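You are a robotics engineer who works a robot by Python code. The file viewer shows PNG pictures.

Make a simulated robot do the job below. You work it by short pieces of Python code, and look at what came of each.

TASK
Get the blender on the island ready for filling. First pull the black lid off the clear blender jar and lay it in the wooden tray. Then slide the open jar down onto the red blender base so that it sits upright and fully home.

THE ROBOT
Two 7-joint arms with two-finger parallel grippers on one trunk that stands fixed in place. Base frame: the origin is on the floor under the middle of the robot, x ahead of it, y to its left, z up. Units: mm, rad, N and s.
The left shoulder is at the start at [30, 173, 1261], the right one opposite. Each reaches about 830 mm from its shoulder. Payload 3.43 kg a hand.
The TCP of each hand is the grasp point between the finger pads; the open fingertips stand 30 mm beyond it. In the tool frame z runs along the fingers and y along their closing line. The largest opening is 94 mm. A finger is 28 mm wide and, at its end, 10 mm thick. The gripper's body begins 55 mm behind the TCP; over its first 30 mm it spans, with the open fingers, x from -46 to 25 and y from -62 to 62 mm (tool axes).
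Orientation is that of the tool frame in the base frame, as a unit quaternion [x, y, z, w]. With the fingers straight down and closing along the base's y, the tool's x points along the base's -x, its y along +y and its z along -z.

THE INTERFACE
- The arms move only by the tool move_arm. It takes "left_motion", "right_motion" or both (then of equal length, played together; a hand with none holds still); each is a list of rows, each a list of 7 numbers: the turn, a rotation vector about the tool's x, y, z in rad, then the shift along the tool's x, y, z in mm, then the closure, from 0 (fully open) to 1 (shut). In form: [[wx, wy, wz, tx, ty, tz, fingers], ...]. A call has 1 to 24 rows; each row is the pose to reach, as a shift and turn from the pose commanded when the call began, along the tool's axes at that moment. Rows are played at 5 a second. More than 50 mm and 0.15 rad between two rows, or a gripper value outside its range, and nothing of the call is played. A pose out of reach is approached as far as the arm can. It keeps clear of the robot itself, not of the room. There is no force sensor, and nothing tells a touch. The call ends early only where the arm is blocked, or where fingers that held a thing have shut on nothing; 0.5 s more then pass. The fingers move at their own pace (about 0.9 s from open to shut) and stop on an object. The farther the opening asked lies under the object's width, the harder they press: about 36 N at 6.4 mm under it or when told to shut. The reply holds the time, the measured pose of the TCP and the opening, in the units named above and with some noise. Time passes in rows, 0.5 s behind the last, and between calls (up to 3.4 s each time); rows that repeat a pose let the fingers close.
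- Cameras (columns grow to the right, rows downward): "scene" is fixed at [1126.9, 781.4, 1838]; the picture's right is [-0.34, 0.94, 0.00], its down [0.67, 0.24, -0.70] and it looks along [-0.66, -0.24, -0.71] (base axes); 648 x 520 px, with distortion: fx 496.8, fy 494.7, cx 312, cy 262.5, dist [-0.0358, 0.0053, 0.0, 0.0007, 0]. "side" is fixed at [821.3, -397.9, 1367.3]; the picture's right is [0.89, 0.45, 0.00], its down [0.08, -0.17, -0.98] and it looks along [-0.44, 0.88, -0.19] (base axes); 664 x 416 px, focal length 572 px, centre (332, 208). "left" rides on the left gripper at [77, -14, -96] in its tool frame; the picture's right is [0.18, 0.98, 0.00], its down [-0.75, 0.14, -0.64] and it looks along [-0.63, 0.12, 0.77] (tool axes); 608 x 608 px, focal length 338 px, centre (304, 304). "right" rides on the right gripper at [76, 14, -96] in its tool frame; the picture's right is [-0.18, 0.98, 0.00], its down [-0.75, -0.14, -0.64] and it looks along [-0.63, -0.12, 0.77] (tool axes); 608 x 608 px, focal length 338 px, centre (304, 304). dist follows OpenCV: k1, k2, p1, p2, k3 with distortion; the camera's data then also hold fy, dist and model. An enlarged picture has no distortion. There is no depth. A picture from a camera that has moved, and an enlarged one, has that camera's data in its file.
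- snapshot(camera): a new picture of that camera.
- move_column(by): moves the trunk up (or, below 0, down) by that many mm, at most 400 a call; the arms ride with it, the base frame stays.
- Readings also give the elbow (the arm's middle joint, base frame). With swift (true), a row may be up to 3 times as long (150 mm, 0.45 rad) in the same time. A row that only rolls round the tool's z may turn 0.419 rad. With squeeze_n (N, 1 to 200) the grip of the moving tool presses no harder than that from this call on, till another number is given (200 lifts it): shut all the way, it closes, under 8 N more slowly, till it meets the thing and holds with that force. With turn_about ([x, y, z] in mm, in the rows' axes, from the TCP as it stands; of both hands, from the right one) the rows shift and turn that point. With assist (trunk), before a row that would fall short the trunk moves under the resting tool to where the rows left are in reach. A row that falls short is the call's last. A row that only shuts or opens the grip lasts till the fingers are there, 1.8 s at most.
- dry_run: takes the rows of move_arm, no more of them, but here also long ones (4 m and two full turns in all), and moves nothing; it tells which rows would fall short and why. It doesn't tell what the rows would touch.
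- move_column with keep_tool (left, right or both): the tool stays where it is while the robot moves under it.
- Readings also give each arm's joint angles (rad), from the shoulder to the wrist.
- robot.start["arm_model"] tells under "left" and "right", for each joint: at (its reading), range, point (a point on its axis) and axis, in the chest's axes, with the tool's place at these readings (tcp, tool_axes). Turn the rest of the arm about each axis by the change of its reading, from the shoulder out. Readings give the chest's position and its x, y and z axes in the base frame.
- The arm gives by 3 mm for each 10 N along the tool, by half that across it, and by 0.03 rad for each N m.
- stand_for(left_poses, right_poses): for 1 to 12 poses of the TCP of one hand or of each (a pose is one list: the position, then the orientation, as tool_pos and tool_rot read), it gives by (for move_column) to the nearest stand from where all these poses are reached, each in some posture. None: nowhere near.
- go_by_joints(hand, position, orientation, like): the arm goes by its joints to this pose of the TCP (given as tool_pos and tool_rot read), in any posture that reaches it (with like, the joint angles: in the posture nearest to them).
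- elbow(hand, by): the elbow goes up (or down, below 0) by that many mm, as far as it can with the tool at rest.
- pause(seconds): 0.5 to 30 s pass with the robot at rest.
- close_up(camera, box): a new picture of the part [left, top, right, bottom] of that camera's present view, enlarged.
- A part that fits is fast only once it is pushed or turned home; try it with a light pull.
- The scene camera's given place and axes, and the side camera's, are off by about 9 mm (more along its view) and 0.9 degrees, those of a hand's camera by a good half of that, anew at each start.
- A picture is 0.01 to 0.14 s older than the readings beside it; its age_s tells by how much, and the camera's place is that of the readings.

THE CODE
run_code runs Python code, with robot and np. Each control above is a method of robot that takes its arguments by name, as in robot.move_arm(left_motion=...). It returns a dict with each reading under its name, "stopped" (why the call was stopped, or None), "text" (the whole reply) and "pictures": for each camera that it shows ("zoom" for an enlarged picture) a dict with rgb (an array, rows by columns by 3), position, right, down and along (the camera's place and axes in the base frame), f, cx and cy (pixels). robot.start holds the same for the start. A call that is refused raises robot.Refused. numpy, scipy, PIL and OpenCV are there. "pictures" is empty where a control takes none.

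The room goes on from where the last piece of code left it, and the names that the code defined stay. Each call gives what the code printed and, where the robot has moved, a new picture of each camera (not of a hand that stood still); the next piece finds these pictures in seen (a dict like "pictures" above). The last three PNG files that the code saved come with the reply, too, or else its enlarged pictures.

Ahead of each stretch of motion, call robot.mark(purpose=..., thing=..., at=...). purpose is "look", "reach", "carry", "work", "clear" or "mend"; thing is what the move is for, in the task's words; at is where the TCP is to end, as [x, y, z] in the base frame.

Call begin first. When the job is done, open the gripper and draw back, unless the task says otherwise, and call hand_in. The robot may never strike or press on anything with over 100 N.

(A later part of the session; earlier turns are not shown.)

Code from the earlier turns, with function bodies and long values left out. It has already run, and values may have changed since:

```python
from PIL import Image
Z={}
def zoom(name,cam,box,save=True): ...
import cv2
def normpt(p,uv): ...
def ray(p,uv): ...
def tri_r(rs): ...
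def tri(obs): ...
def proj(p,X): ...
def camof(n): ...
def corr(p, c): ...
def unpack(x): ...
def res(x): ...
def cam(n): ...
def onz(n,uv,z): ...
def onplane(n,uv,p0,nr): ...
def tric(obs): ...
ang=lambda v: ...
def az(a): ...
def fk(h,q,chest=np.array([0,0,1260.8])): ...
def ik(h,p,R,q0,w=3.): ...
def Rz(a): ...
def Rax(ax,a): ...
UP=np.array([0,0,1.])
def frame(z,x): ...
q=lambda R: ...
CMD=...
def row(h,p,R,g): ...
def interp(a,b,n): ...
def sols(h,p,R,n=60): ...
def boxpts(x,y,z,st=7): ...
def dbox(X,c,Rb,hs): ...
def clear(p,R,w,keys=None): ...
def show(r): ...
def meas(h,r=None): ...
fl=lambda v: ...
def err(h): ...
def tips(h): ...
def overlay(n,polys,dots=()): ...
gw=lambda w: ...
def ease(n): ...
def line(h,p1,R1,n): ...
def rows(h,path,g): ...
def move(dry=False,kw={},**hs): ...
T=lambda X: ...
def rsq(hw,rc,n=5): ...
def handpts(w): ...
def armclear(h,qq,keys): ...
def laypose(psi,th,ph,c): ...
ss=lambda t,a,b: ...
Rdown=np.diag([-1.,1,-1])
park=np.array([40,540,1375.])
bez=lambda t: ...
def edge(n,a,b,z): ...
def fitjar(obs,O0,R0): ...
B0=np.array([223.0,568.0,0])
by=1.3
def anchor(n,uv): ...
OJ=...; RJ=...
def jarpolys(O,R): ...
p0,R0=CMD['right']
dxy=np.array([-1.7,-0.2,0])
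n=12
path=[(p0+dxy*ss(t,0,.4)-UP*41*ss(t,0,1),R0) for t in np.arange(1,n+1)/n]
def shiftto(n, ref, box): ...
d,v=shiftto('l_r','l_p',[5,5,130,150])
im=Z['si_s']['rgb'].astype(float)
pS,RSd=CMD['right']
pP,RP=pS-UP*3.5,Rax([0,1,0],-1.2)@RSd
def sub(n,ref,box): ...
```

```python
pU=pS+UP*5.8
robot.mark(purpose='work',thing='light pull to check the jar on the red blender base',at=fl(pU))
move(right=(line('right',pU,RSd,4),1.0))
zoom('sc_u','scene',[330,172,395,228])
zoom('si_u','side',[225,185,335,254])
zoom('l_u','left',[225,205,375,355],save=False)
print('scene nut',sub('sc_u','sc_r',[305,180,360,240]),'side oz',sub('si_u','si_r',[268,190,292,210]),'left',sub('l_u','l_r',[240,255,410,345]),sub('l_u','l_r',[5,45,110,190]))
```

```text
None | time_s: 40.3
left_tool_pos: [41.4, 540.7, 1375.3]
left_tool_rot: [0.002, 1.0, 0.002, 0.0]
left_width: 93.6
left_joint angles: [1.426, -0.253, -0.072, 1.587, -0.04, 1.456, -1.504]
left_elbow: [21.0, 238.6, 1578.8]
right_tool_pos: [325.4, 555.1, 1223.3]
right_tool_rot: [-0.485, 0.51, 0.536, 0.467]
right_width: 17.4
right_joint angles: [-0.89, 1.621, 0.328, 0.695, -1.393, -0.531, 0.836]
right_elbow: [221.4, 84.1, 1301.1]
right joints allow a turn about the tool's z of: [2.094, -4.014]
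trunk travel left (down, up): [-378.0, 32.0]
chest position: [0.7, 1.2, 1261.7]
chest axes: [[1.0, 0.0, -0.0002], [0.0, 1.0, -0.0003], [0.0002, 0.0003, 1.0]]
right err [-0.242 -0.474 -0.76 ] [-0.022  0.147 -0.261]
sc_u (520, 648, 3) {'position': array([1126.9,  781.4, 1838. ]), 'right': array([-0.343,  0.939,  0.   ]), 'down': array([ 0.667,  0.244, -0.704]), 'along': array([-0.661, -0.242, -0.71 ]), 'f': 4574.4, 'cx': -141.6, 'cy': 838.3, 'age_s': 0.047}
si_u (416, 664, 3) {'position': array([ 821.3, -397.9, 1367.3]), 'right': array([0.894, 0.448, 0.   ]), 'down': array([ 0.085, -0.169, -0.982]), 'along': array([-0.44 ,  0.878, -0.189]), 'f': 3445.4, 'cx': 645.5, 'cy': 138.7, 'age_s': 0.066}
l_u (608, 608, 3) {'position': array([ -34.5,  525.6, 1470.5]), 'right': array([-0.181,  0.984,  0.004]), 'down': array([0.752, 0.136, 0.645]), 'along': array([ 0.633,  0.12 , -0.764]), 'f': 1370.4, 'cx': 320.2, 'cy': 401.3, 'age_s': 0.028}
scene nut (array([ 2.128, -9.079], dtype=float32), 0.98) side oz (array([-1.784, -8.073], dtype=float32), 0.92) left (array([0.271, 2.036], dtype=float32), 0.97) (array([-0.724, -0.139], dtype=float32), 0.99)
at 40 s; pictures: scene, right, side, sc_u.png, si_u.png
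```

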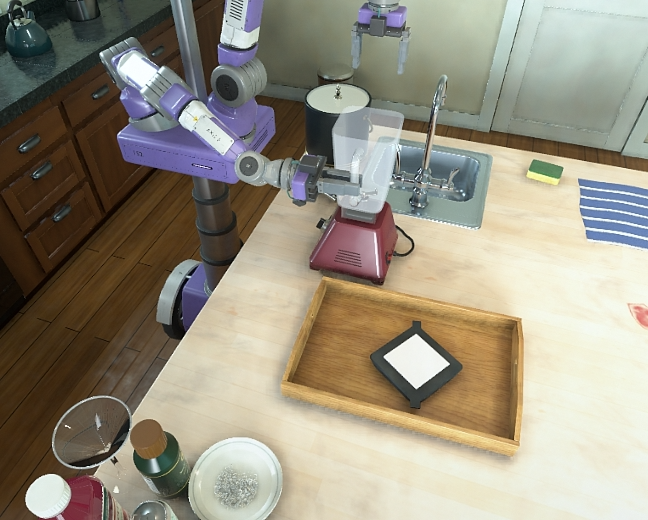

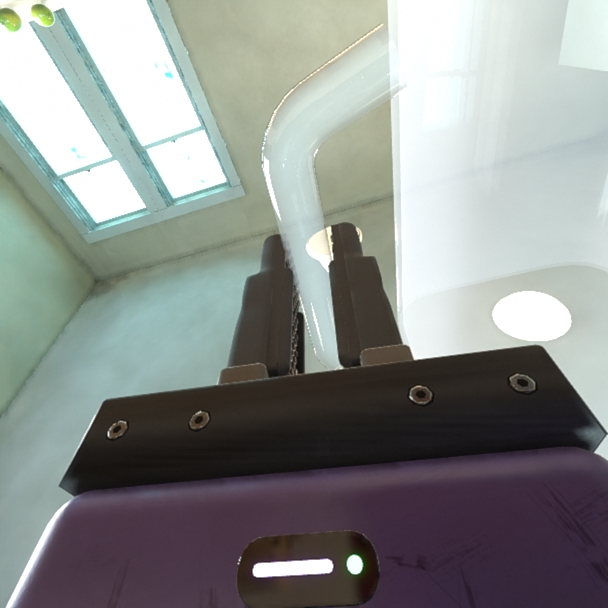

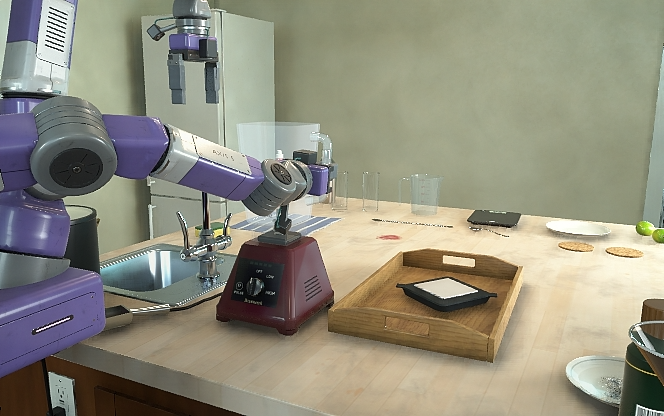

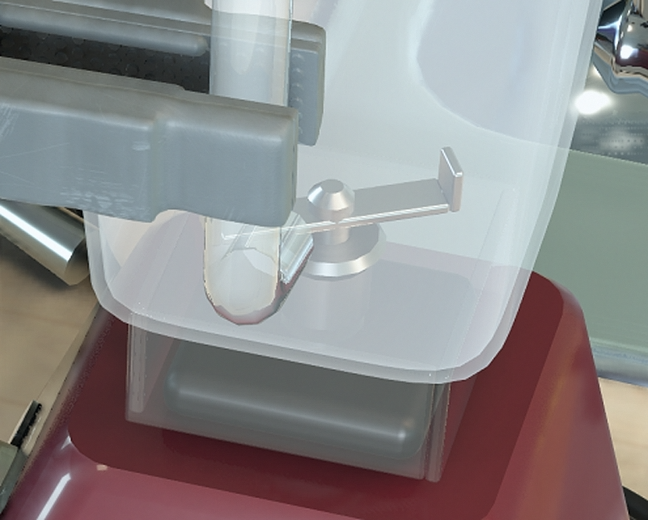

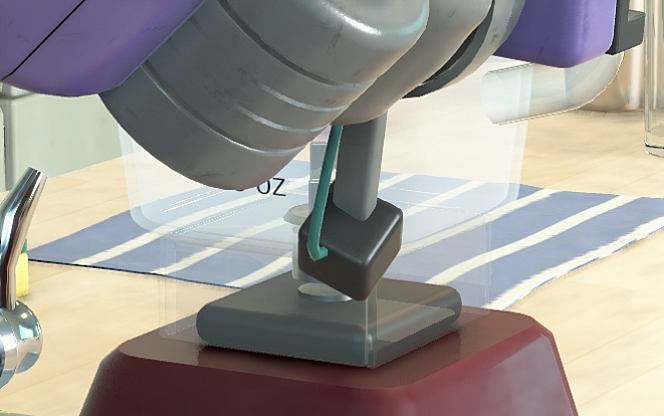

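```python
pTop=pS+UP*41+np.array([0.5,0,0])
robot.mark(purpose='work',thing='lift the jar clear and press it home again on the red blender base',at=fl(pS))
path=line('right',pTop,RSd,6)
pS2=pS+np.array([0.5,0,0]);RS2=Rz(-0.2)@RSd
for t in ease(9): path.append((pTop+(pS2-pTop)*t,RS2))
for t in (0.3,0.7,1,1): path.append((pS2+np.array([-2.5,0,-8.5])*t,Rax([0,1,0],-2.4*t)@RS2))
move(right=(path,1.0))
zoom('sc_v','scene',[330,172,395,228])
zoom('si_v','side',[225,185,335,254])
zoom('l_v','left',[225,205,375,355])
def cmp(k): print('scene nut',sub('sc_'+k,'sc_r',[305,180,360,240]),'side oz',sub('si_'+k,'si_r',[268,190,292,210]),'side base',sub('si_'+k,'si_r',[60,350,150,410]),'left',sub('l_'+k,'l_r',[240,255,410,345]),sub('l_'+k,'l_r',[5,45,110,190]))
cmp('v')
```

```text
None | time_s: 44.1
left_tool_pos: [40.4, 539.6, 1374.7]
left_tool_rot: [0.002, 1.0, 0.003, 0.0]
left_width: 93.6
left_joint angles: [1.426, -0.253, -0.072, 1.588, -0.04, 1.454, -1.504]
left_elbow: [21.0, 238.6, 1578.8]
right_tool_pos: [324.5, 553.6, 1220.6]
right_tool_rot: [-0.484, 0.505, 0.534, 0.474]
right_width: 17.9
right_joint angles: [-0.888, 1.625, 0.33, 0.703, -1.358, -0.538, 0.784]
right_elbow: [224.1, 84.1, 1302.7]
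right joints allow a turn about the tool's z of: [2.269, -3.84]
trunk travel left (down, up): [-378.0, 32.0]
chest position: [1.2, 0.3, 1260.7]
chest axes: [[1.0, 0.0, -0.0001], [0.0, 1.0, 0.0007], [0.0001, -0.0007, 1.0]]
right err [ 0.858 -1.974 10.84 ] [ 0.619  1.821 -0.365]
sc_v (520, 648, 3) {'position': array([1126.9,  781.4, 1838. ]), 'right': array([-0.343,  0.939,  0.   ]), 'down': array([ 0.667,  0.244, -0.704]), 'along': array([-0.661, -0.242, -0.71 ]), 'f': 4574.4, 'cx': -141.6, 'cy': 838.3, 'age_s': 0.099}
si_v (416, 664, 3) {'position': array([ 821.3, -397.9, 1367.3]), 'right': array([0.894, 0.448, 0.   ]), 'down': array([ 0.085, -0.169, -0.982]), 'along': array([-0.44 ,  0.878, -0.189]), 'f': 3445.4, 'cx': 645.5, 'cy': 138.7, 'age_s': 0.051}
l_v (608, 608, 3) {'position': array([ -35.9,  524.9, 1471.5]), 'right': array([-0.177,  0.984,  0.005]), 'down': array([0.753, 0.133, 0.645]), 'along': array([ 0.634,  0.118, -0.764]), 'f': 1370.4, 'cx': 320.2, 'cy': 401.3, 'age_s': 0.046}
scene nut (array([ 0.454, -1.595], dtype=float32), 0.95) side oz (array([-3.307, -0.095], dtype=float32), 0.95) side base (array([-0.009,  0.008], dtype=float32), 1.0) left (array([ 2.281, -2.542], dtype=float32), 0.96) (array([1.796, 0.017], dtype=float32), 0.99)
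at 44 s; pictures: scene, right, side, sc_v.png, si_v.png, l_v.png
```

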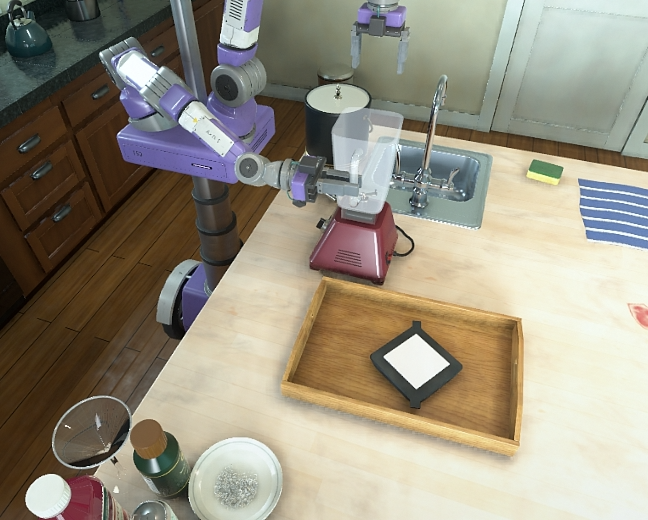

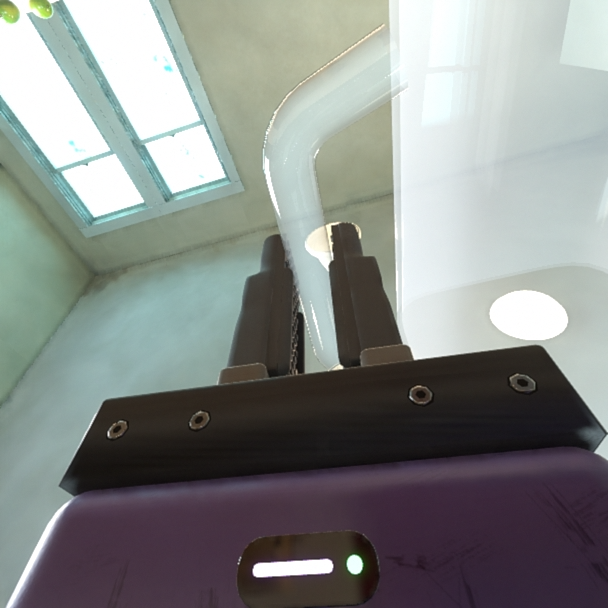

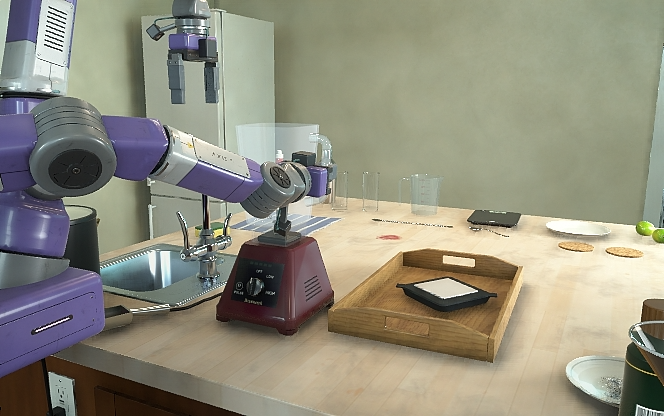

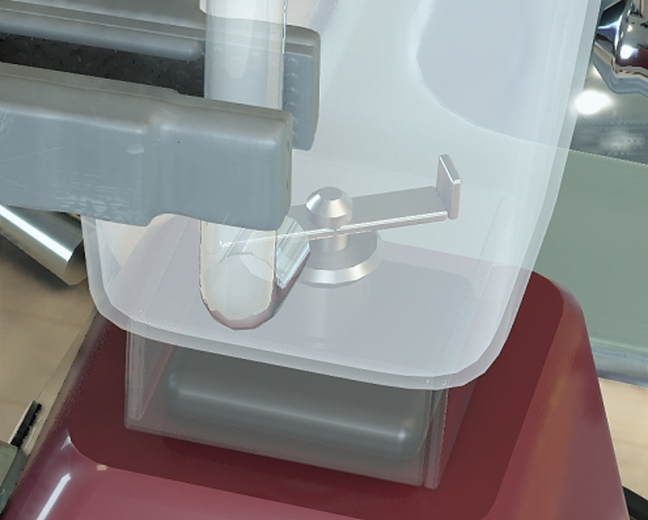

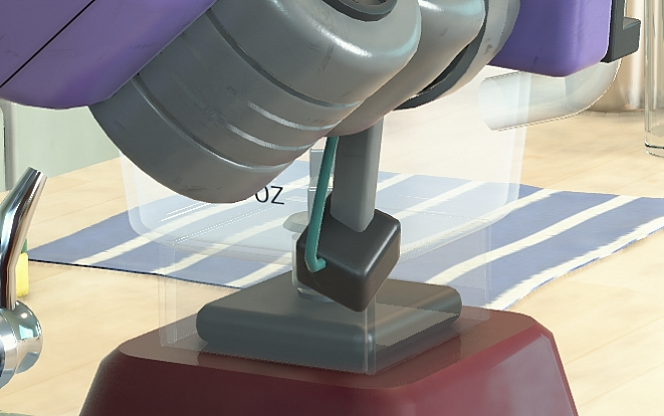

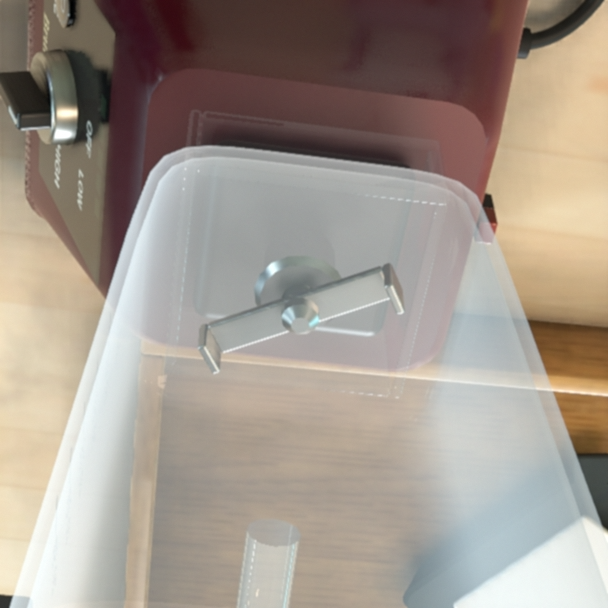

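```python
pU=pS2+UP*5.2+np.array([-0.8,0,0])
robot.mark(purpose='work',thing='light pull to check the jar on the red blender base',at=fl(pU))
move(right=(line('right',pU,RS2,4),1.0))
zoom('sc_w','scene',[330,172,395,228])
zoom('si_w','side',[225,185,335,254])
zoom('l_w','left',[225,205,375,355])
cmp('w')
```

```text
None | time_s: 45.4
left_tool_pos: [40.5, 540.3, 1375.0]
left_tool_rot: [0.002, 1.0, 0.002, 0.0]
left_width: 93.6
left_joint angles: [1.426, -0.253, -0.072, 1.587, -0.04, 1.456, -1.504]
left_elbow: [21.0, 238.6, 1578.8]
right_tool_pos: [326.0, 556.1, 1222.4]
right_tool_rot: [-0.487, 0.51, 0.535, 0.466]
right_width: 17.4
right_joint angles: [-0.895, 1.62, 0.312, 0.691, -1.389, -0.534, 0.846]
right_elbow: [220.4, 85.3, 1301.4]
right joints allow a turn about the tool's z of: [2.094, -4.014]
trunk travel left (down, up): [-378.0, 32.0]
chest position: [0.8, 1.2, 1260.7]
chest axes: [[1.0, 0.0, -0.0002], [0.0, 1.0, -0.0003], [0.0002, 0.0003, 1.0]]
right err [ 0.658  0.526 -1.06 ] [-0.243  0.027  0.063]
sc_w (520, 648, 3) {'position': array([1126.9,  781.4, 1838. ]), 'right': array([-0.343,  0.939,  0.   ]), 'down': array([ 0.667,  0.244, -0.704]), 'along': array([-0.661, -0.242, -0.71 ]), 'f': 4574.4, 'cx': -141.6, 'cy': 838.3, 'age_s': 0.083}
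si_w (416, 664, 3) {'position': array([ 821.3, -397.9, 1367.3]), 'right': array([0.894, 0.448, 0.   ]), 'down': array([ 0.085, -0.169, -0.982]), 'along': array([-0.44 ,  0.878, -0.189]), 'f': 3445.4, 'cx': 645.5, 'cy': 138.7, 'age_s': 0.101}
l_w (608, 608, 3) {'position': array([ -33.5,  527.5, 1470. ]), 'right': array([-0.18 ,  0.984,  0.006]), 'down': array([0.754, 0.135, 0.643]), 'along': array([ 0.632,  0.12 , -0.766]), 'f': 1370.4, 'cx': 320.2, 'cy': 401.3, 'age_s': 0.03}
scene nut (array([-2.594, -3.909], dtype=float32), 0.98) side oz (array([-2.232, -4.429], dtype=float32), 0.9) side base (array([-0.008,  0.011], dtype=float32), 1.0) left (array([-3.718,  0.681], dtype=float32), 0.97) (array([-0.619, -0.15 ], dtype=float32), 0.99)
at 45 s; pictures: scene, right, side, sc_w.png, si_w.png, l_w.png
```

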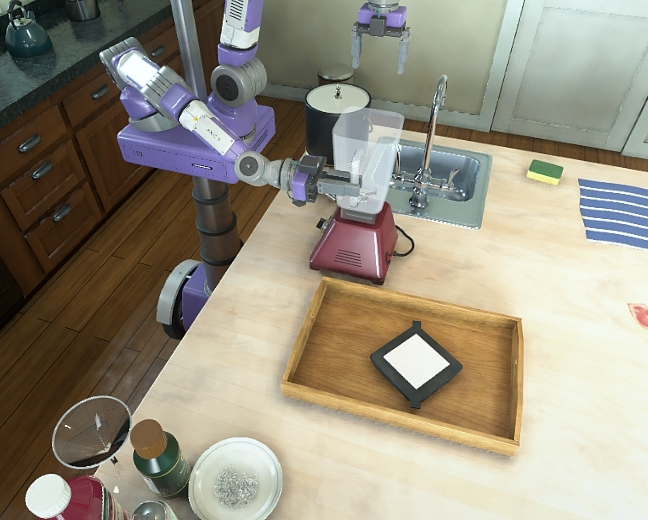

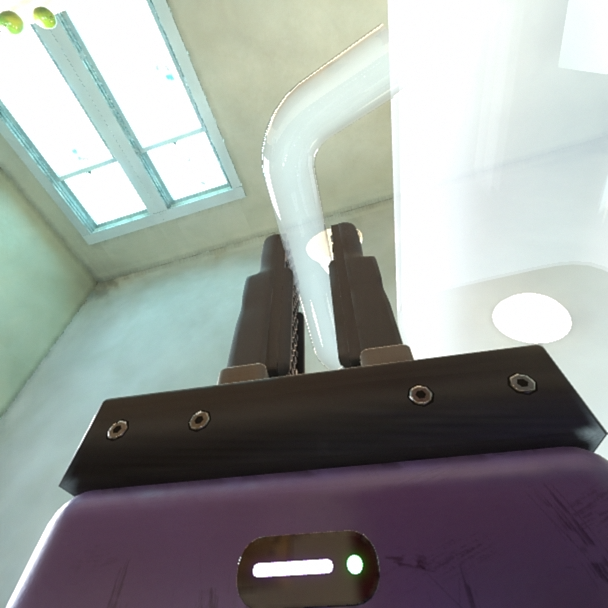

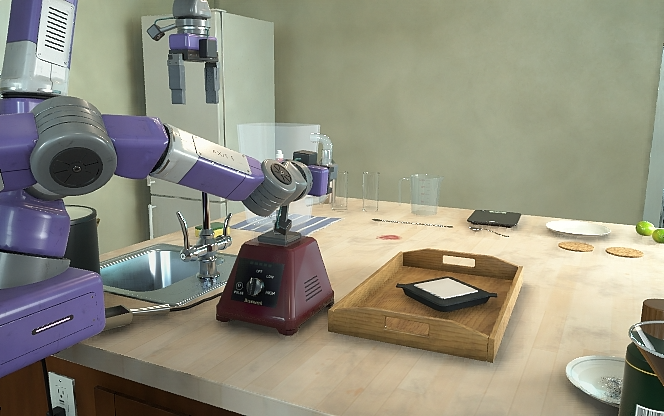

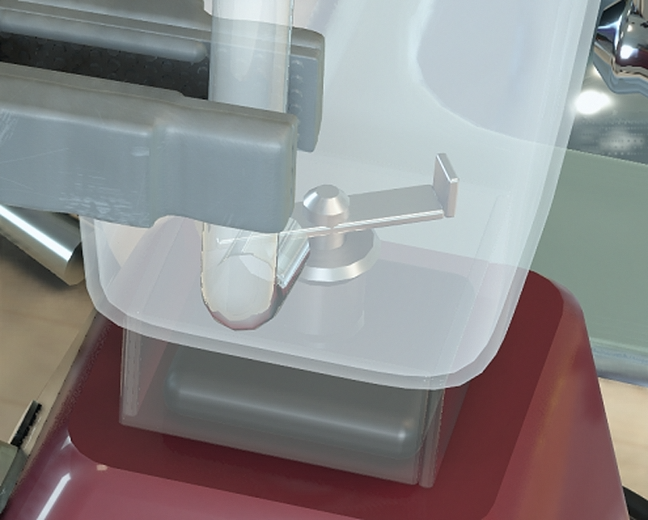

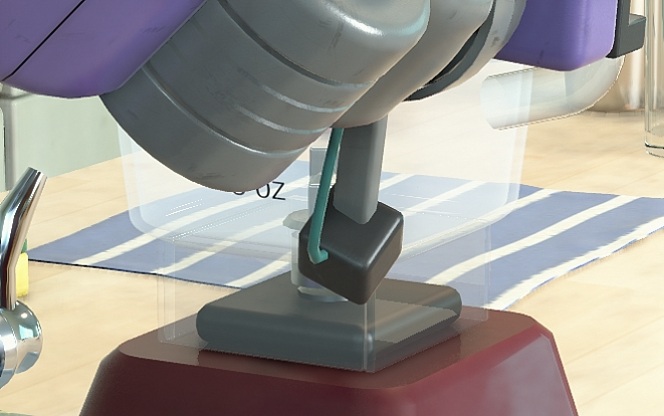

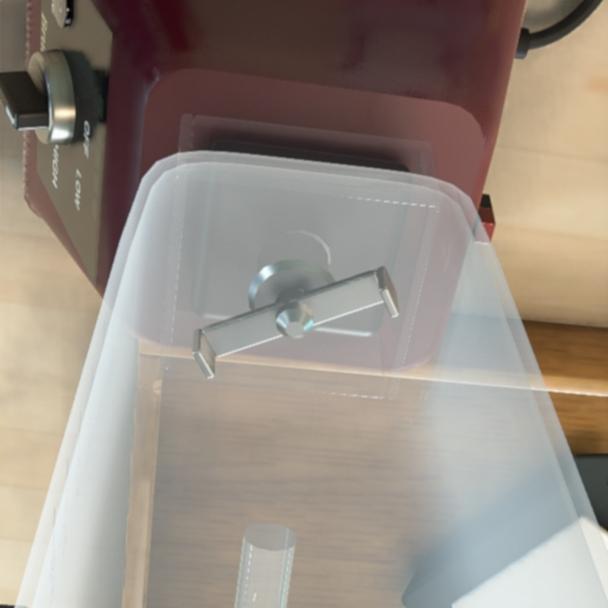

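```python
zoom('si_x','side',[225,105,345,180])
Oc=np.array([222.2,567.2,1074.5])
def rimpoly(O,R,hw,z): rim=np.c_[rsq(hw,20),np.full(20,z)];rim=np.r_[rim,rim[:1]];return list(rim@R.T+O)
overlay('si_x',[],rimpoly(Oc,Rz(by),66,233)[::2])
zoom('sc_x','scene',[322,98,412,170]);overlay('sc_x',[],rimpoly(Oc,Rz(by),66,233)[::2])
print(onplane('si_x',(100,105),Oc+[-64,0,0],az(by)))
```

```text
si_x (416, 664, 3) {'position': array([ 821.3, -397.9, 1367.3]), 'right': array([0.894, 0.448, 0.   ]), 'down': array([ 0.085, -0.169, -0.982]), 'along': array([-0.44 ,  0.878, -0.189]), 'f': 3162.2, 'cx': 592.1, 'cy': 570.4, 'age_s': 0.101}
sc_x (520, 648, 3) {'position': array([1126.9,  781.4, 1838. ]), 'right': array([-0.343,  0.939,  0.   ]), 'down': array([ 0.667,  0.244, -0.704]), 'along': array([-0.661, -0.242, -0.71 ]), 'f': 3537.7, 'cx': -69.2, 'cy': 1181.9, 'age_s': 0.083}
[ 158.861  538.056 1307.599]
at 45 s; pictures: si_x.png, sc_x.png
```

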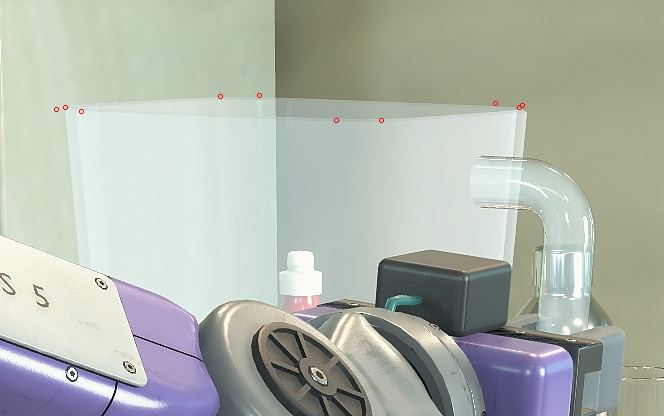

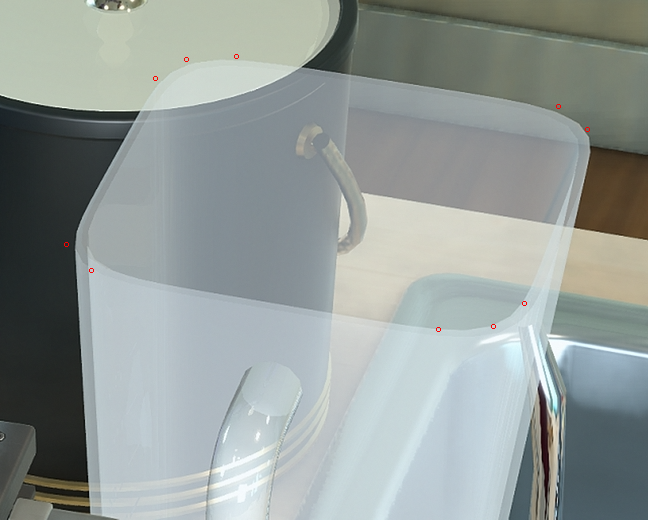

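```python
RS3=Rax([1,0,0],0.45)@RS2;pS3=pS2+np.array([0,-0.2,0]);pTop=pS3+UP*33
pr=line('right',pTop,RS3,5)+[(pTop+(pS3-pTop)*t,RS3) for t in ease(8)]+[(pS3,RS3)]*4
pRim=np.array([160.,567.,1333.]);n=len(pr);pl=[]
for t in np.arange(1,n+1)/n:
    p_=park+(pRim-park)*ss(t,.12,.82);p_[2]=park[2]+(pRim[2]-park[2])*ss(t,.58,1);pl.append((p_,Rdown))
for (a,_),(b,_) in zip(pl,pr): print(a.round(),'gap over rim',round(a[2]-30-(1306+max(0,b[2]-pS[2]-3.1)),1))
mv=dict(right=(pr,1.0),left=(pl,list(np.minimum(1,np.arange(1,n+1)/11)*gw(20))))
if 'every row' in move(dry=True,**mv):
    robot.mark(purpose='work',thing='slide the jar home on the red blender base and press on its rim',at=fl(pS3))
    move(**mv)
    zoom('sc_y','scene',[330,172,395,228],save=False);zoom('si_y','side',[225,185,335,254]);zoom('si_y2','side',[215,85,345,166])
    print(sub('sc_y','sc_r',[305,180,360,240]),sub('si_y','si_r',[268,190,292,210]))
```

```text
[  40.  540. 1375.] gap over rim 34.0
[  40.  540. 1375.] gap over rim 27.1
[  42.  540. 1375.] gap over rim 18.9
[  49.  542. 1375.] gap over rim 12.0
[  59.  544. 1375.] gap over rim 9.1
[  71.  547. 1375.] gap over rim 10.5
[  85.  550. 1375.] gap over rim 14.3
[ 100.  554. 1375.] gap over rim 19.5
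[ 115.  557. 1375.] gap over rim 25.6
[ 129.  560. 1375.] gap over rim 31.6
[ 142.  563. 1372.] gap over rim 34.1
[ 151.  565. 1366.] gap over rim 29.9
[ 158.  567. 1358.] gap over rim 21.8
[ 160.  567. 1349.] gap over rim 13.0
[ 160.  567. 1341.] gap over rim 5.0
[ 160.  567. 1335.] gap over rim -0.8
[ 160.  567. 1333.] gap over rim -3.0
dry: every row is in reach
None | time_s: 48.9
left_tool_pos: [159.7, 568.6, 1337.4]
left_tool_rot: [-0.002, 1.0, 0.002, -0.001]
left_width: 20.0
left_joint angles: [1.281, -0.068, 0.145, 1.508, -0.143, 1.382, -1.127]
left_elbow: [40.6, 295.5, 1561.3]
right_tool_pos: [326.0, 554.3, 1221.1]
right_tool_rot: [-0.483, 0.506, 0.537, 0.471]
right_width: 17.4
right_joint angles: [-0.894, 1.632, 0.316, 0.684, -1.368, -0.545, 0.819]
right_elbow: [221.6, 82.2, 1297.0]
left joints allow a turn about the tool's z of: [1.745, -4.189]
right joints allow a turn about the tool's z of: [2.094, -4.014]
trunk travel left (down, up): [-378.0, 32.0]
chest position: [0.2, -0.8, 1260.6]
chest axes: [[1.0, 0.0, 0.0007], [0.0, 1.0, 0.0005], [-0.0007, -0.0005, 1.0]]
right err [-0.142 -1.074  2.84 ] [ 0.161 -0.122 -0.148]
left err [-0.3  1.6  4.4] [0.229 0.115 0.229]
sc_y (520, 648, 3) {'position': array([1126.9,  781.4, 1838. ]), 'right': array([-0.343,  0.939,  0.   ]), 'down': array([ 0.667,  0.244, -0.704]), 'along': array([-0.661, -0.242, -0.71 ]), 'f': 4574.4, 'cx': -141.6, 'cy': 838.3, 'age_s': 0.101}
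si_y (416, 664, 3) {'position': array([ 821.3, -397.9, 1367.3]), 'right': array([0.894, 0.448, 0.   ]), 'down': array([ 0.085, -0.169, -0.982]), 'along': array([-0.44 ,  0.878, -0.189]), 'f': 3445.4, 'cx': 645.5, 'cy': 138.7, 'age_s': 0.053}
si_y2 (416, 664, 3) {'position': array([ 821.3, -397.9, 1367.3]), 'right': array([0.894, 0.448, 0.   ]), 'down': array([ 0.085, -0.169, -0.982]), 'along': array([-0.44 ,  0.878, -0.189]), 'f': 2918.9, 'cx': 597.6, 'cy': 629.4, 'age_s': 0.053}
(array([0.902, 0.252], dtype=float32), 0.96) (array([-0.617,  0.211], dtype=float32), 0.94)
at 49 s; pictures: scene, right, left, side, si_y.png, si_y2.png
```

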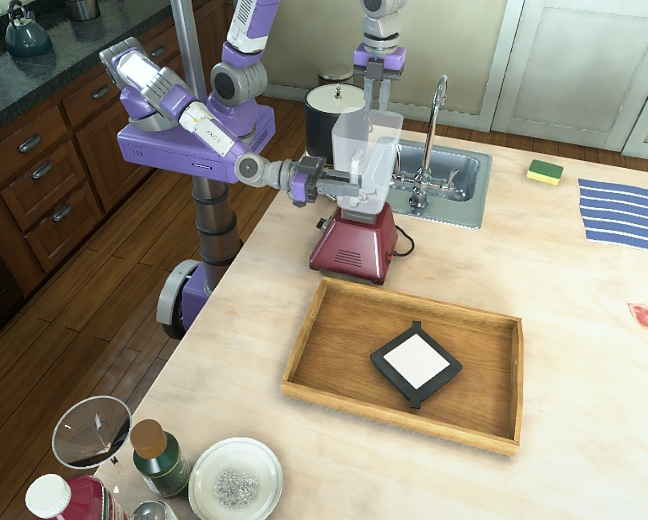

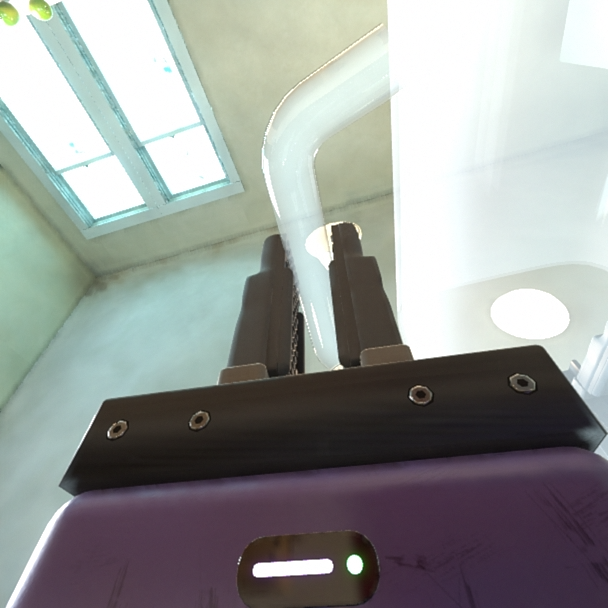

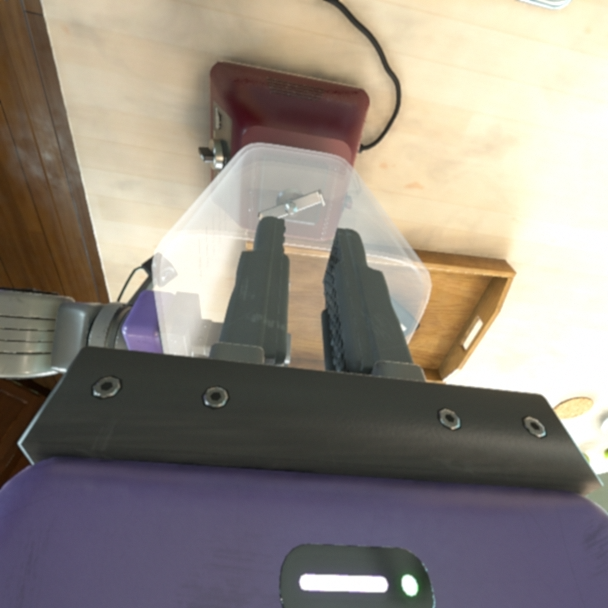

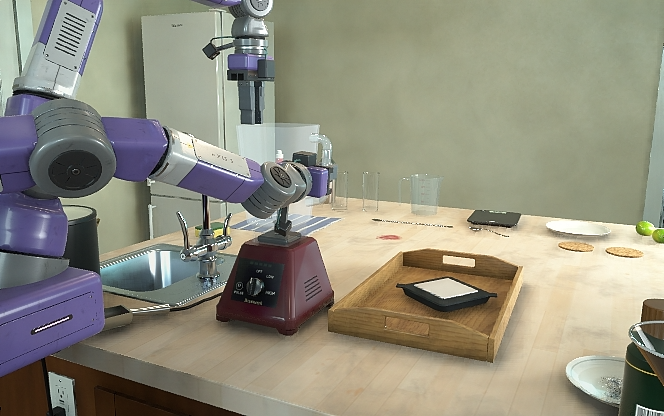

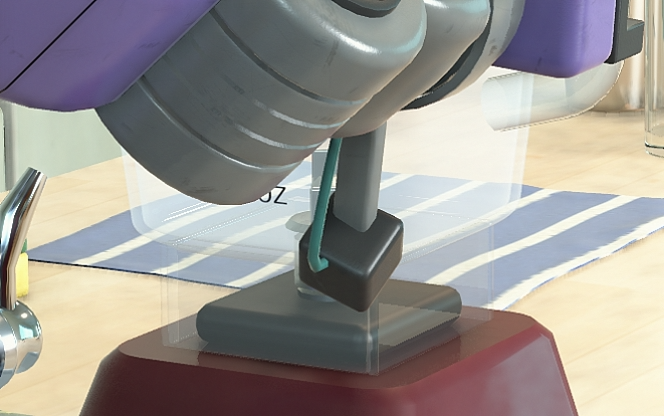

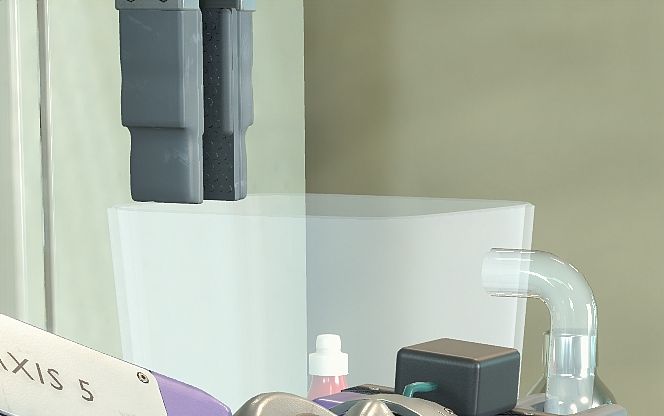

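```python
robot.mark(purpose='work',thing='press the jar fully home on the red blender base',at=fl(pS3-UP*9))
pl=line('left',pRim-UP*7,Rdown,4);pr=line('right',pS3-UP*9,Rax([1,0,0],-0.4)@RS3,4)
move(left=(pl,gw(20)),right=(pr,1.0))
zoom('sc_z','scene',[330,172,395,228]);zoom('si_z','side',[225,185,335,254]);zoom('si_z2','side',[215,85,345,166])
print(sub('sc_z','sc_r',[305,180,360,240]),sub('si_z','si_r',[60,350,150,410]),sub('si_z2','si_y2',[120,130,255,215]),sub('si_z2','si_y2',[470,190,600,320]))
```

```text
None | time_s: 49.9
left_tool_pos: [159.7, 566.1, 1337.2]
left_tool_rot: [-0.002, 1.0, 0.004, -0.001]
left_width: 20.0
left_joint angles: [1.279, -0.072, 0.143, 1.513, -0.141, 1.374, -1.129]
left_elbow: [37.3, 293.5, 1559.3]
right_tool_pos: [325.9, 554.3, 1221.3]
right_tool_rot: [-0.482, 0.505, 0.538, 0.473]
right_width: 17.6
right_joint angles: [-0.895, 1.637, 0.316, 0.677, -1.363, -0.548, 0.815]
right_elbow: [220.5, 83.8, 1297.8]
left joints allow a turn about the tool's z of: [1.745, -4.189]
right joints allow a turn about the tool's z of: [2.094, -4.014]
trunk travel left (down, up): [-378.0, 32.0]
chest position: [-0.9, -1.4, 1261.8]
chest axes: [[1.0, 0.0, 0.0008], [0.0, 1.0, 0.0015], [-0.0008, -0.0015, 1.0]]
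left err [-0.3 -0.9 11.2] [0.458 0.115 0.229]
right err [-0.242 -1.074 12.04 ] [ 0.846 -0.175 -0.219]
sc_z (520, 648, 3) {'position': array([1126.9,  781.4, 1838. ]), 'right': array([-0.343,  0.939,  0.   ]), 'down': array([ 0.667,  0.244, -0.704]), 'along': array([-0.661, -0.242, -0.71 ]), 'f': 4574.4, 'cx': -141.6, 'cy': 838.3, 'age_s': 0.102}
si_z (416, 664, 3) {'position': array([ 821.3, -397.9, 1367.3]), 'right': array([0.894, 0.448, 0.   ]), 'down': array([ 0.085, -0.169, -0.982]), 'along': array([-0.44 ,  0.878, -0.189]), 'f': 3445.4, 'cx': 645.5, 'cy': 138.7, 'age_s': 0.054}
si_z2 (416, 664, 3) {'position': array([ 821.3, -397.9, 1367.3]), 'right': array([0.894, 0.448, 0.   ]), 'down': array([ 0.085, -0.169, -0.982]), 'along': array([-0.44 ,  0.878, -0.189]), 'f': 2918.9, 'cx': 597.6, 'cy': 629.4, 'age_s': 0.054}
(array([-0.251, -0.083], dtype=float32), 0.98) (array([-0.012,  0.007], dtype=float32), 1.0) (array([-1.592,  0.036], dtype=float32), 0.97) (array([-0.97, -0.09], dtype=float32), 0.97)
at 50 s; pictures: scene, right, side, sc_z.png, si_z.png, si_z2.png
```

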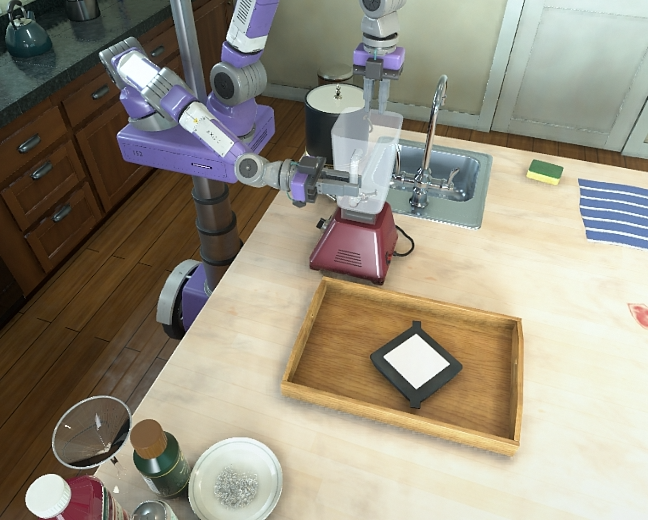

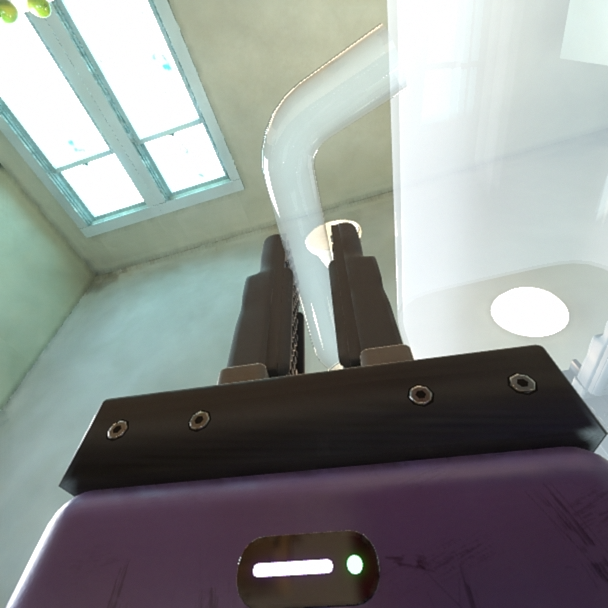

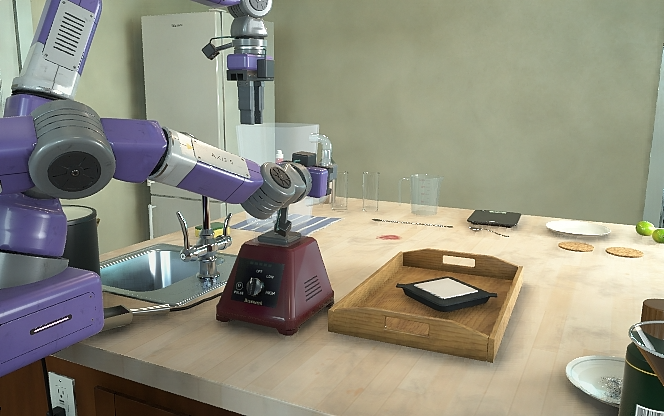

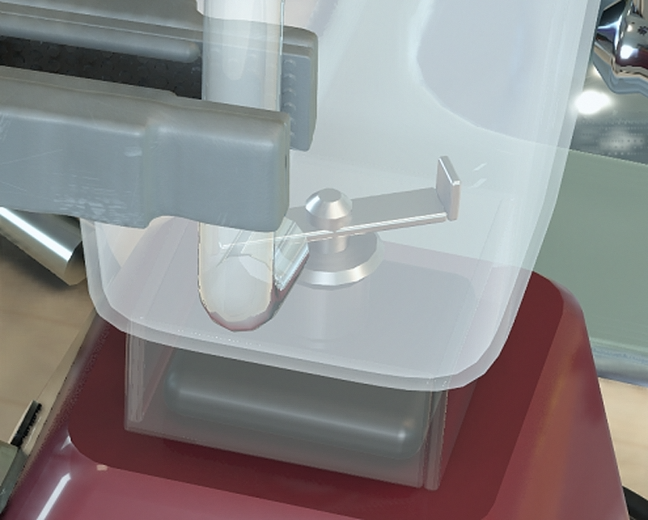

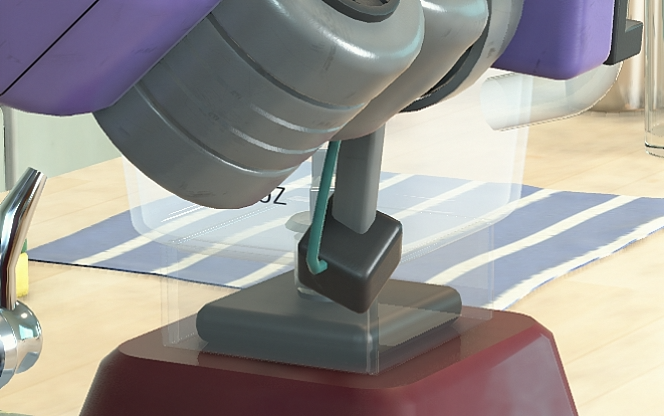

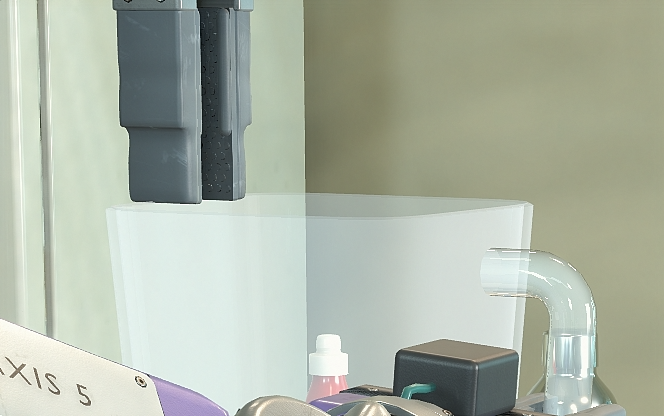

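```python
pN=pS3+UP*2.2;zt=RS3[:,2]*[1,1,0];zt/=np.linalg.norm(zt)
pr=line('right',pN,RS3,3)+[(pN,RS3)]*5;gr=[1,1,1]+[gw(36)]*5
pEndL=np.array([60.,520,1400.]);pa=CMD['left'][0];n=20
pl=[]
for t in np.arange(1,n+1)/n:
    p_=pa+(pEndL-pa)*ss(t,.25,1);p_[2]=pa[2]+(pEndL[2]-pa[2])*ss(t,0,.58);pl.append((p_,Rdown))
gl=[gw(20)*(1-ss(t,.3,.8)) for t in np.arange(1,n+1)/n]
for t in np.arange(1,13)/12:
    s_=190*ss(t,0,1);pr.append((pN-zt*s_+np.array([30,0,15])*ss(s_,50,190),RS3));gr.append(gw(36)*(1-ss(s_,110,185)))
mv=dict(right=(pr,gr),left=(pl,gl))
if 'every row' in move(dry=True,**mv):
    robot.mark(purpose='clear',thing='blender jar on the red blender base',at=fl(pr[-1][0]))
    move(**mv)
    zoom('sc_F','scene',[330,172,395,228]);zoom('si_F','side',[225,185,335,254]);zoom('si_F2','side',[160,110,540,370])
    print(sub('sc_F','sc_r',[305,180,360,240]),sub('si_F','si_r',[268,190,292,210]),sub('si_F','si_r',[60,350,150,410]))
```

```text
dry: every row is in reach
None | time_s: 55.0
left_tool_pos: [60.7, 520.2, 1398.2]
left_tool_rot: [-0.001, 1.0, 0.003, 0.001]
left_width: 92.5
left_joint angles: [1.393, -0.307, -0.024, 1.573, -0.059, 1.525, -1.424]
left_elbow: [18.7, 223.8, 1581.1]
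right_tool_pos: [364.9, 366.7, 1235.3]
right_tool_rot: [-0.483, 0.506, 0.538, 0.471]
right_width: 93.9
right_joint angles: [-0.44, 1.154, 0.394, 1.616, -1.215, -0.747, 0.342]
right_elbow: [302.6, -73.2, 1402.9]
left joints allow a turn about the tool's z of: [1.745, -4.712]
right joints allow a turn about the tool's z of: [6.283, -4.014]
trunk travel left (down, up): [-378.0, 32.0]
chest position: [-0.6, 0.7, 1260.1]
chest axes: [[1.0, 0.0, 0.0], [0.0, 1.0, 0.0], [0.0, 0.0, 1.0]]
right err [ 0.274  1.136 -0.16 ] [ 0.219 -0.066 -0.094]
left err [ 0.7  0.2 -1.8] [ 0.344 -0.115  0.115]
sc_F (520, 648, 3) {'position': array([1126.9,  781.4, 1838. ]), 'right': array([-0.343,  0.939,  0.   ]), 'down': array([ 0.667,  0.244, -0.704]), 'along': array([-0.661, -0.242, -0.71 ]), 'f': 4574.4, 'cx': -141.6, 'cy': 838.3, 'age_s': 0.071}
si_F (416, 664, 3) {'position': array([ 821.3, -397.9, 1367.3]), 'right': array([0.894, 0.448, 0.   ]), 'down': array([ 0.085, -0.169, -0.982]), 'along': array([-0.44 ,  0.878, -0.189]), 'f': 3445.4, 'cx': 645.5, 'cy': 138.7, 'age_s': 0.089}
si_F2 (416, 664, 3) {'position': array([ 821.3, -397.9, 1367.3]), 'right': array([0.894, 0.448, 0.   ]), 'down': array([ 0.085, -0.169, -0.982]), 'along': array([-0.44 ,  0.878, -0.189]), 'f': 914.4, 'cx': 303.2, 'cy': 156.8, 'age_s': 0.089}
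(array([0.429, 0.399], dtype=float32), 0.89) (array([-1.094, -0.077], dtype=float32), 0.98) (array([ 172.947, -298.883], dtype=float32), 0.88)
at 55 s; pictures: scene, right, left, side, sc_F.png, si_F.png, si_F2.png
```

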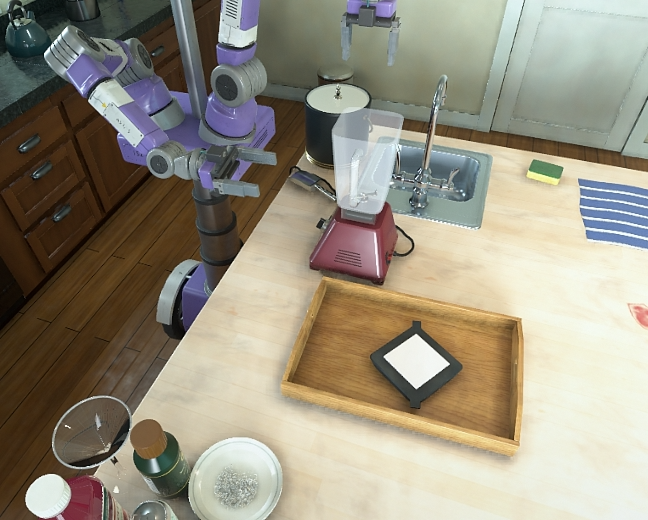

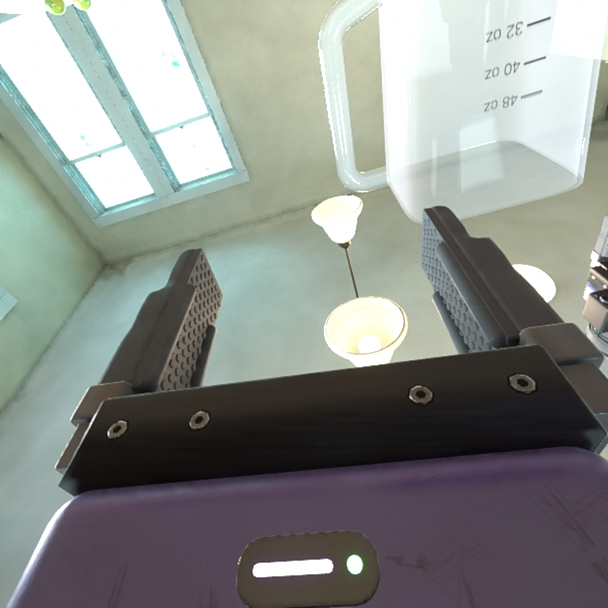

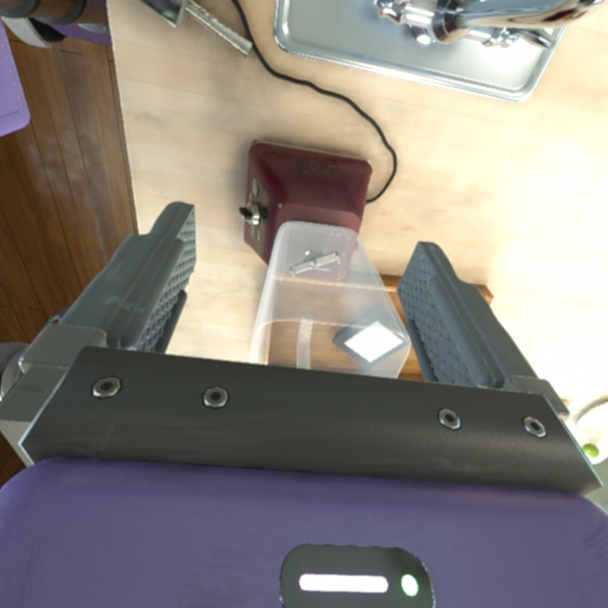

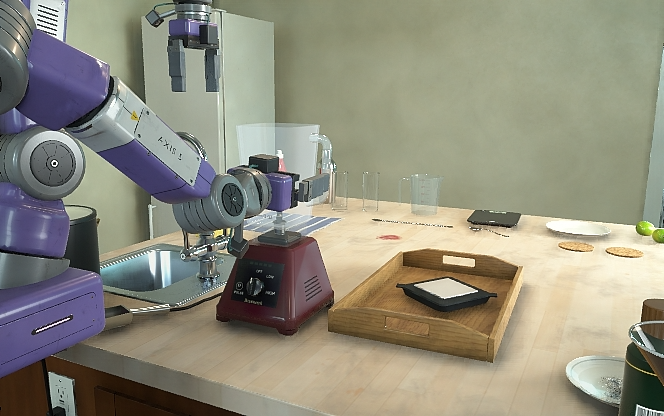

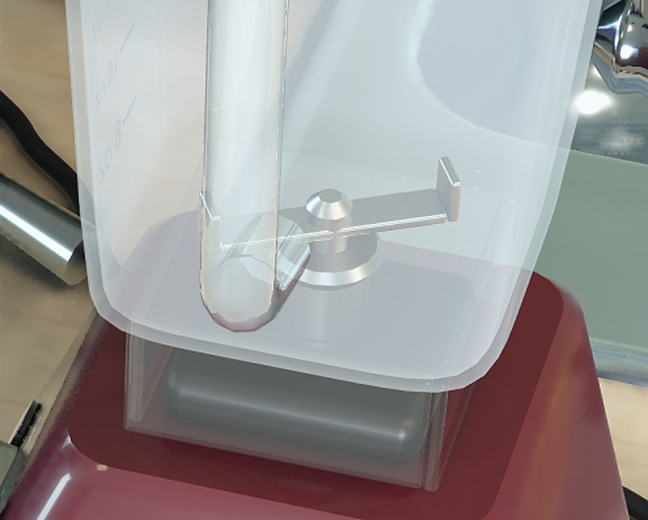

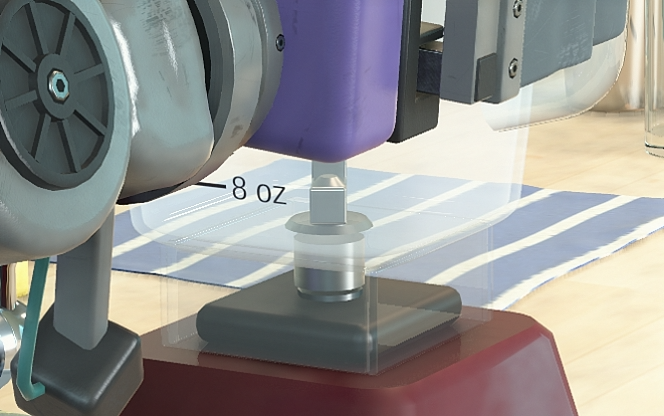

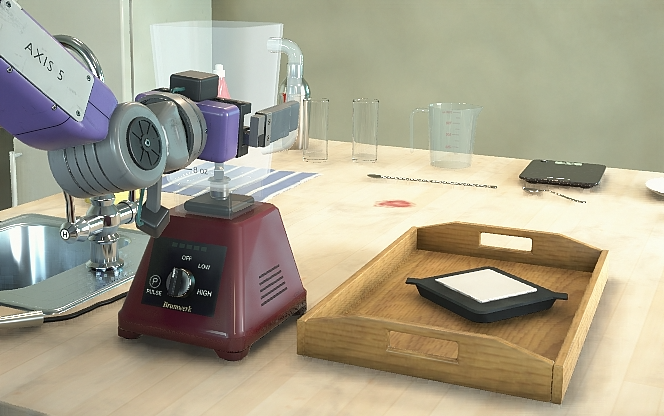

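```python
outs=[]
for c in ('scene','side'):
    a=cv2.GaussianBlur(robot.start['pictures'][c]['rgb'],(3,3),0).astype(int);b=cv2.GaussianBlur(seen[c]['rgb'],(3,3),0).astype(int)
    m=np.abs(a-b).max(2)>30;im=seen[c]['rgb'].copy();im[m]=(im[m]*0.4+np.array([150,0,0])).astype(np.uint8)
    Image.fromarray(im).save('diff_'+c+'.png')
fitjar([('sc_F','skA',(125,429)),('sc_F','skD',(438,491)),('sc_F','nut',(328,196)),('sc_F','b2a',(457,182)),('sc_F','b2b',(443,157)),('si_F','skB',(162,345)),('si_F','skA',(377,374)),('si_F','skD',(492,319)),('si_F','oz8',(195,184)),('si_F','nut',(328,174))],B0+UP*1072,Rz(by));
```

```text
jar [ 222.592  568.01  1072.782] yaw 1.5124024248123507 axis lean deg [-0.089 -0.034] res [0.6 0.6 0.6 0.7 0.1 0.7 0.2 0.1 0.4 0.8]
at 55 s; pictures: diff_scene.png, diff_side.png
```

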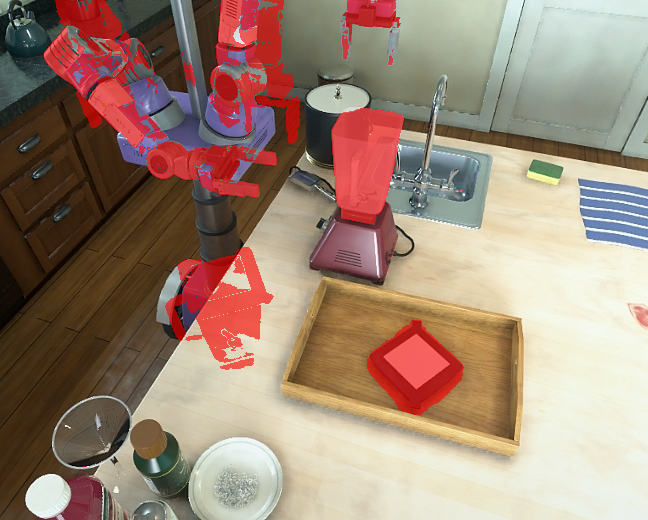

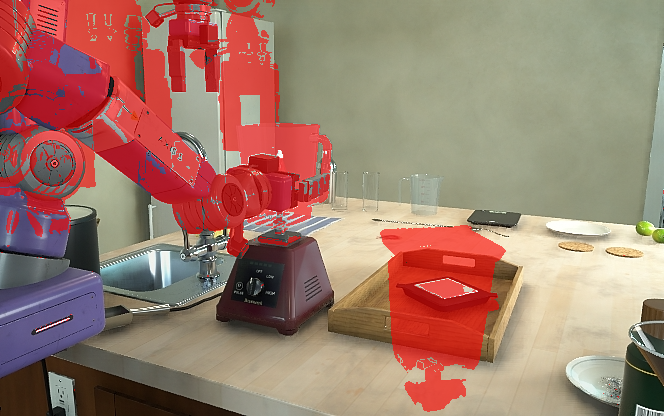

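Request:
hand_in()

```text
Handed in.
```

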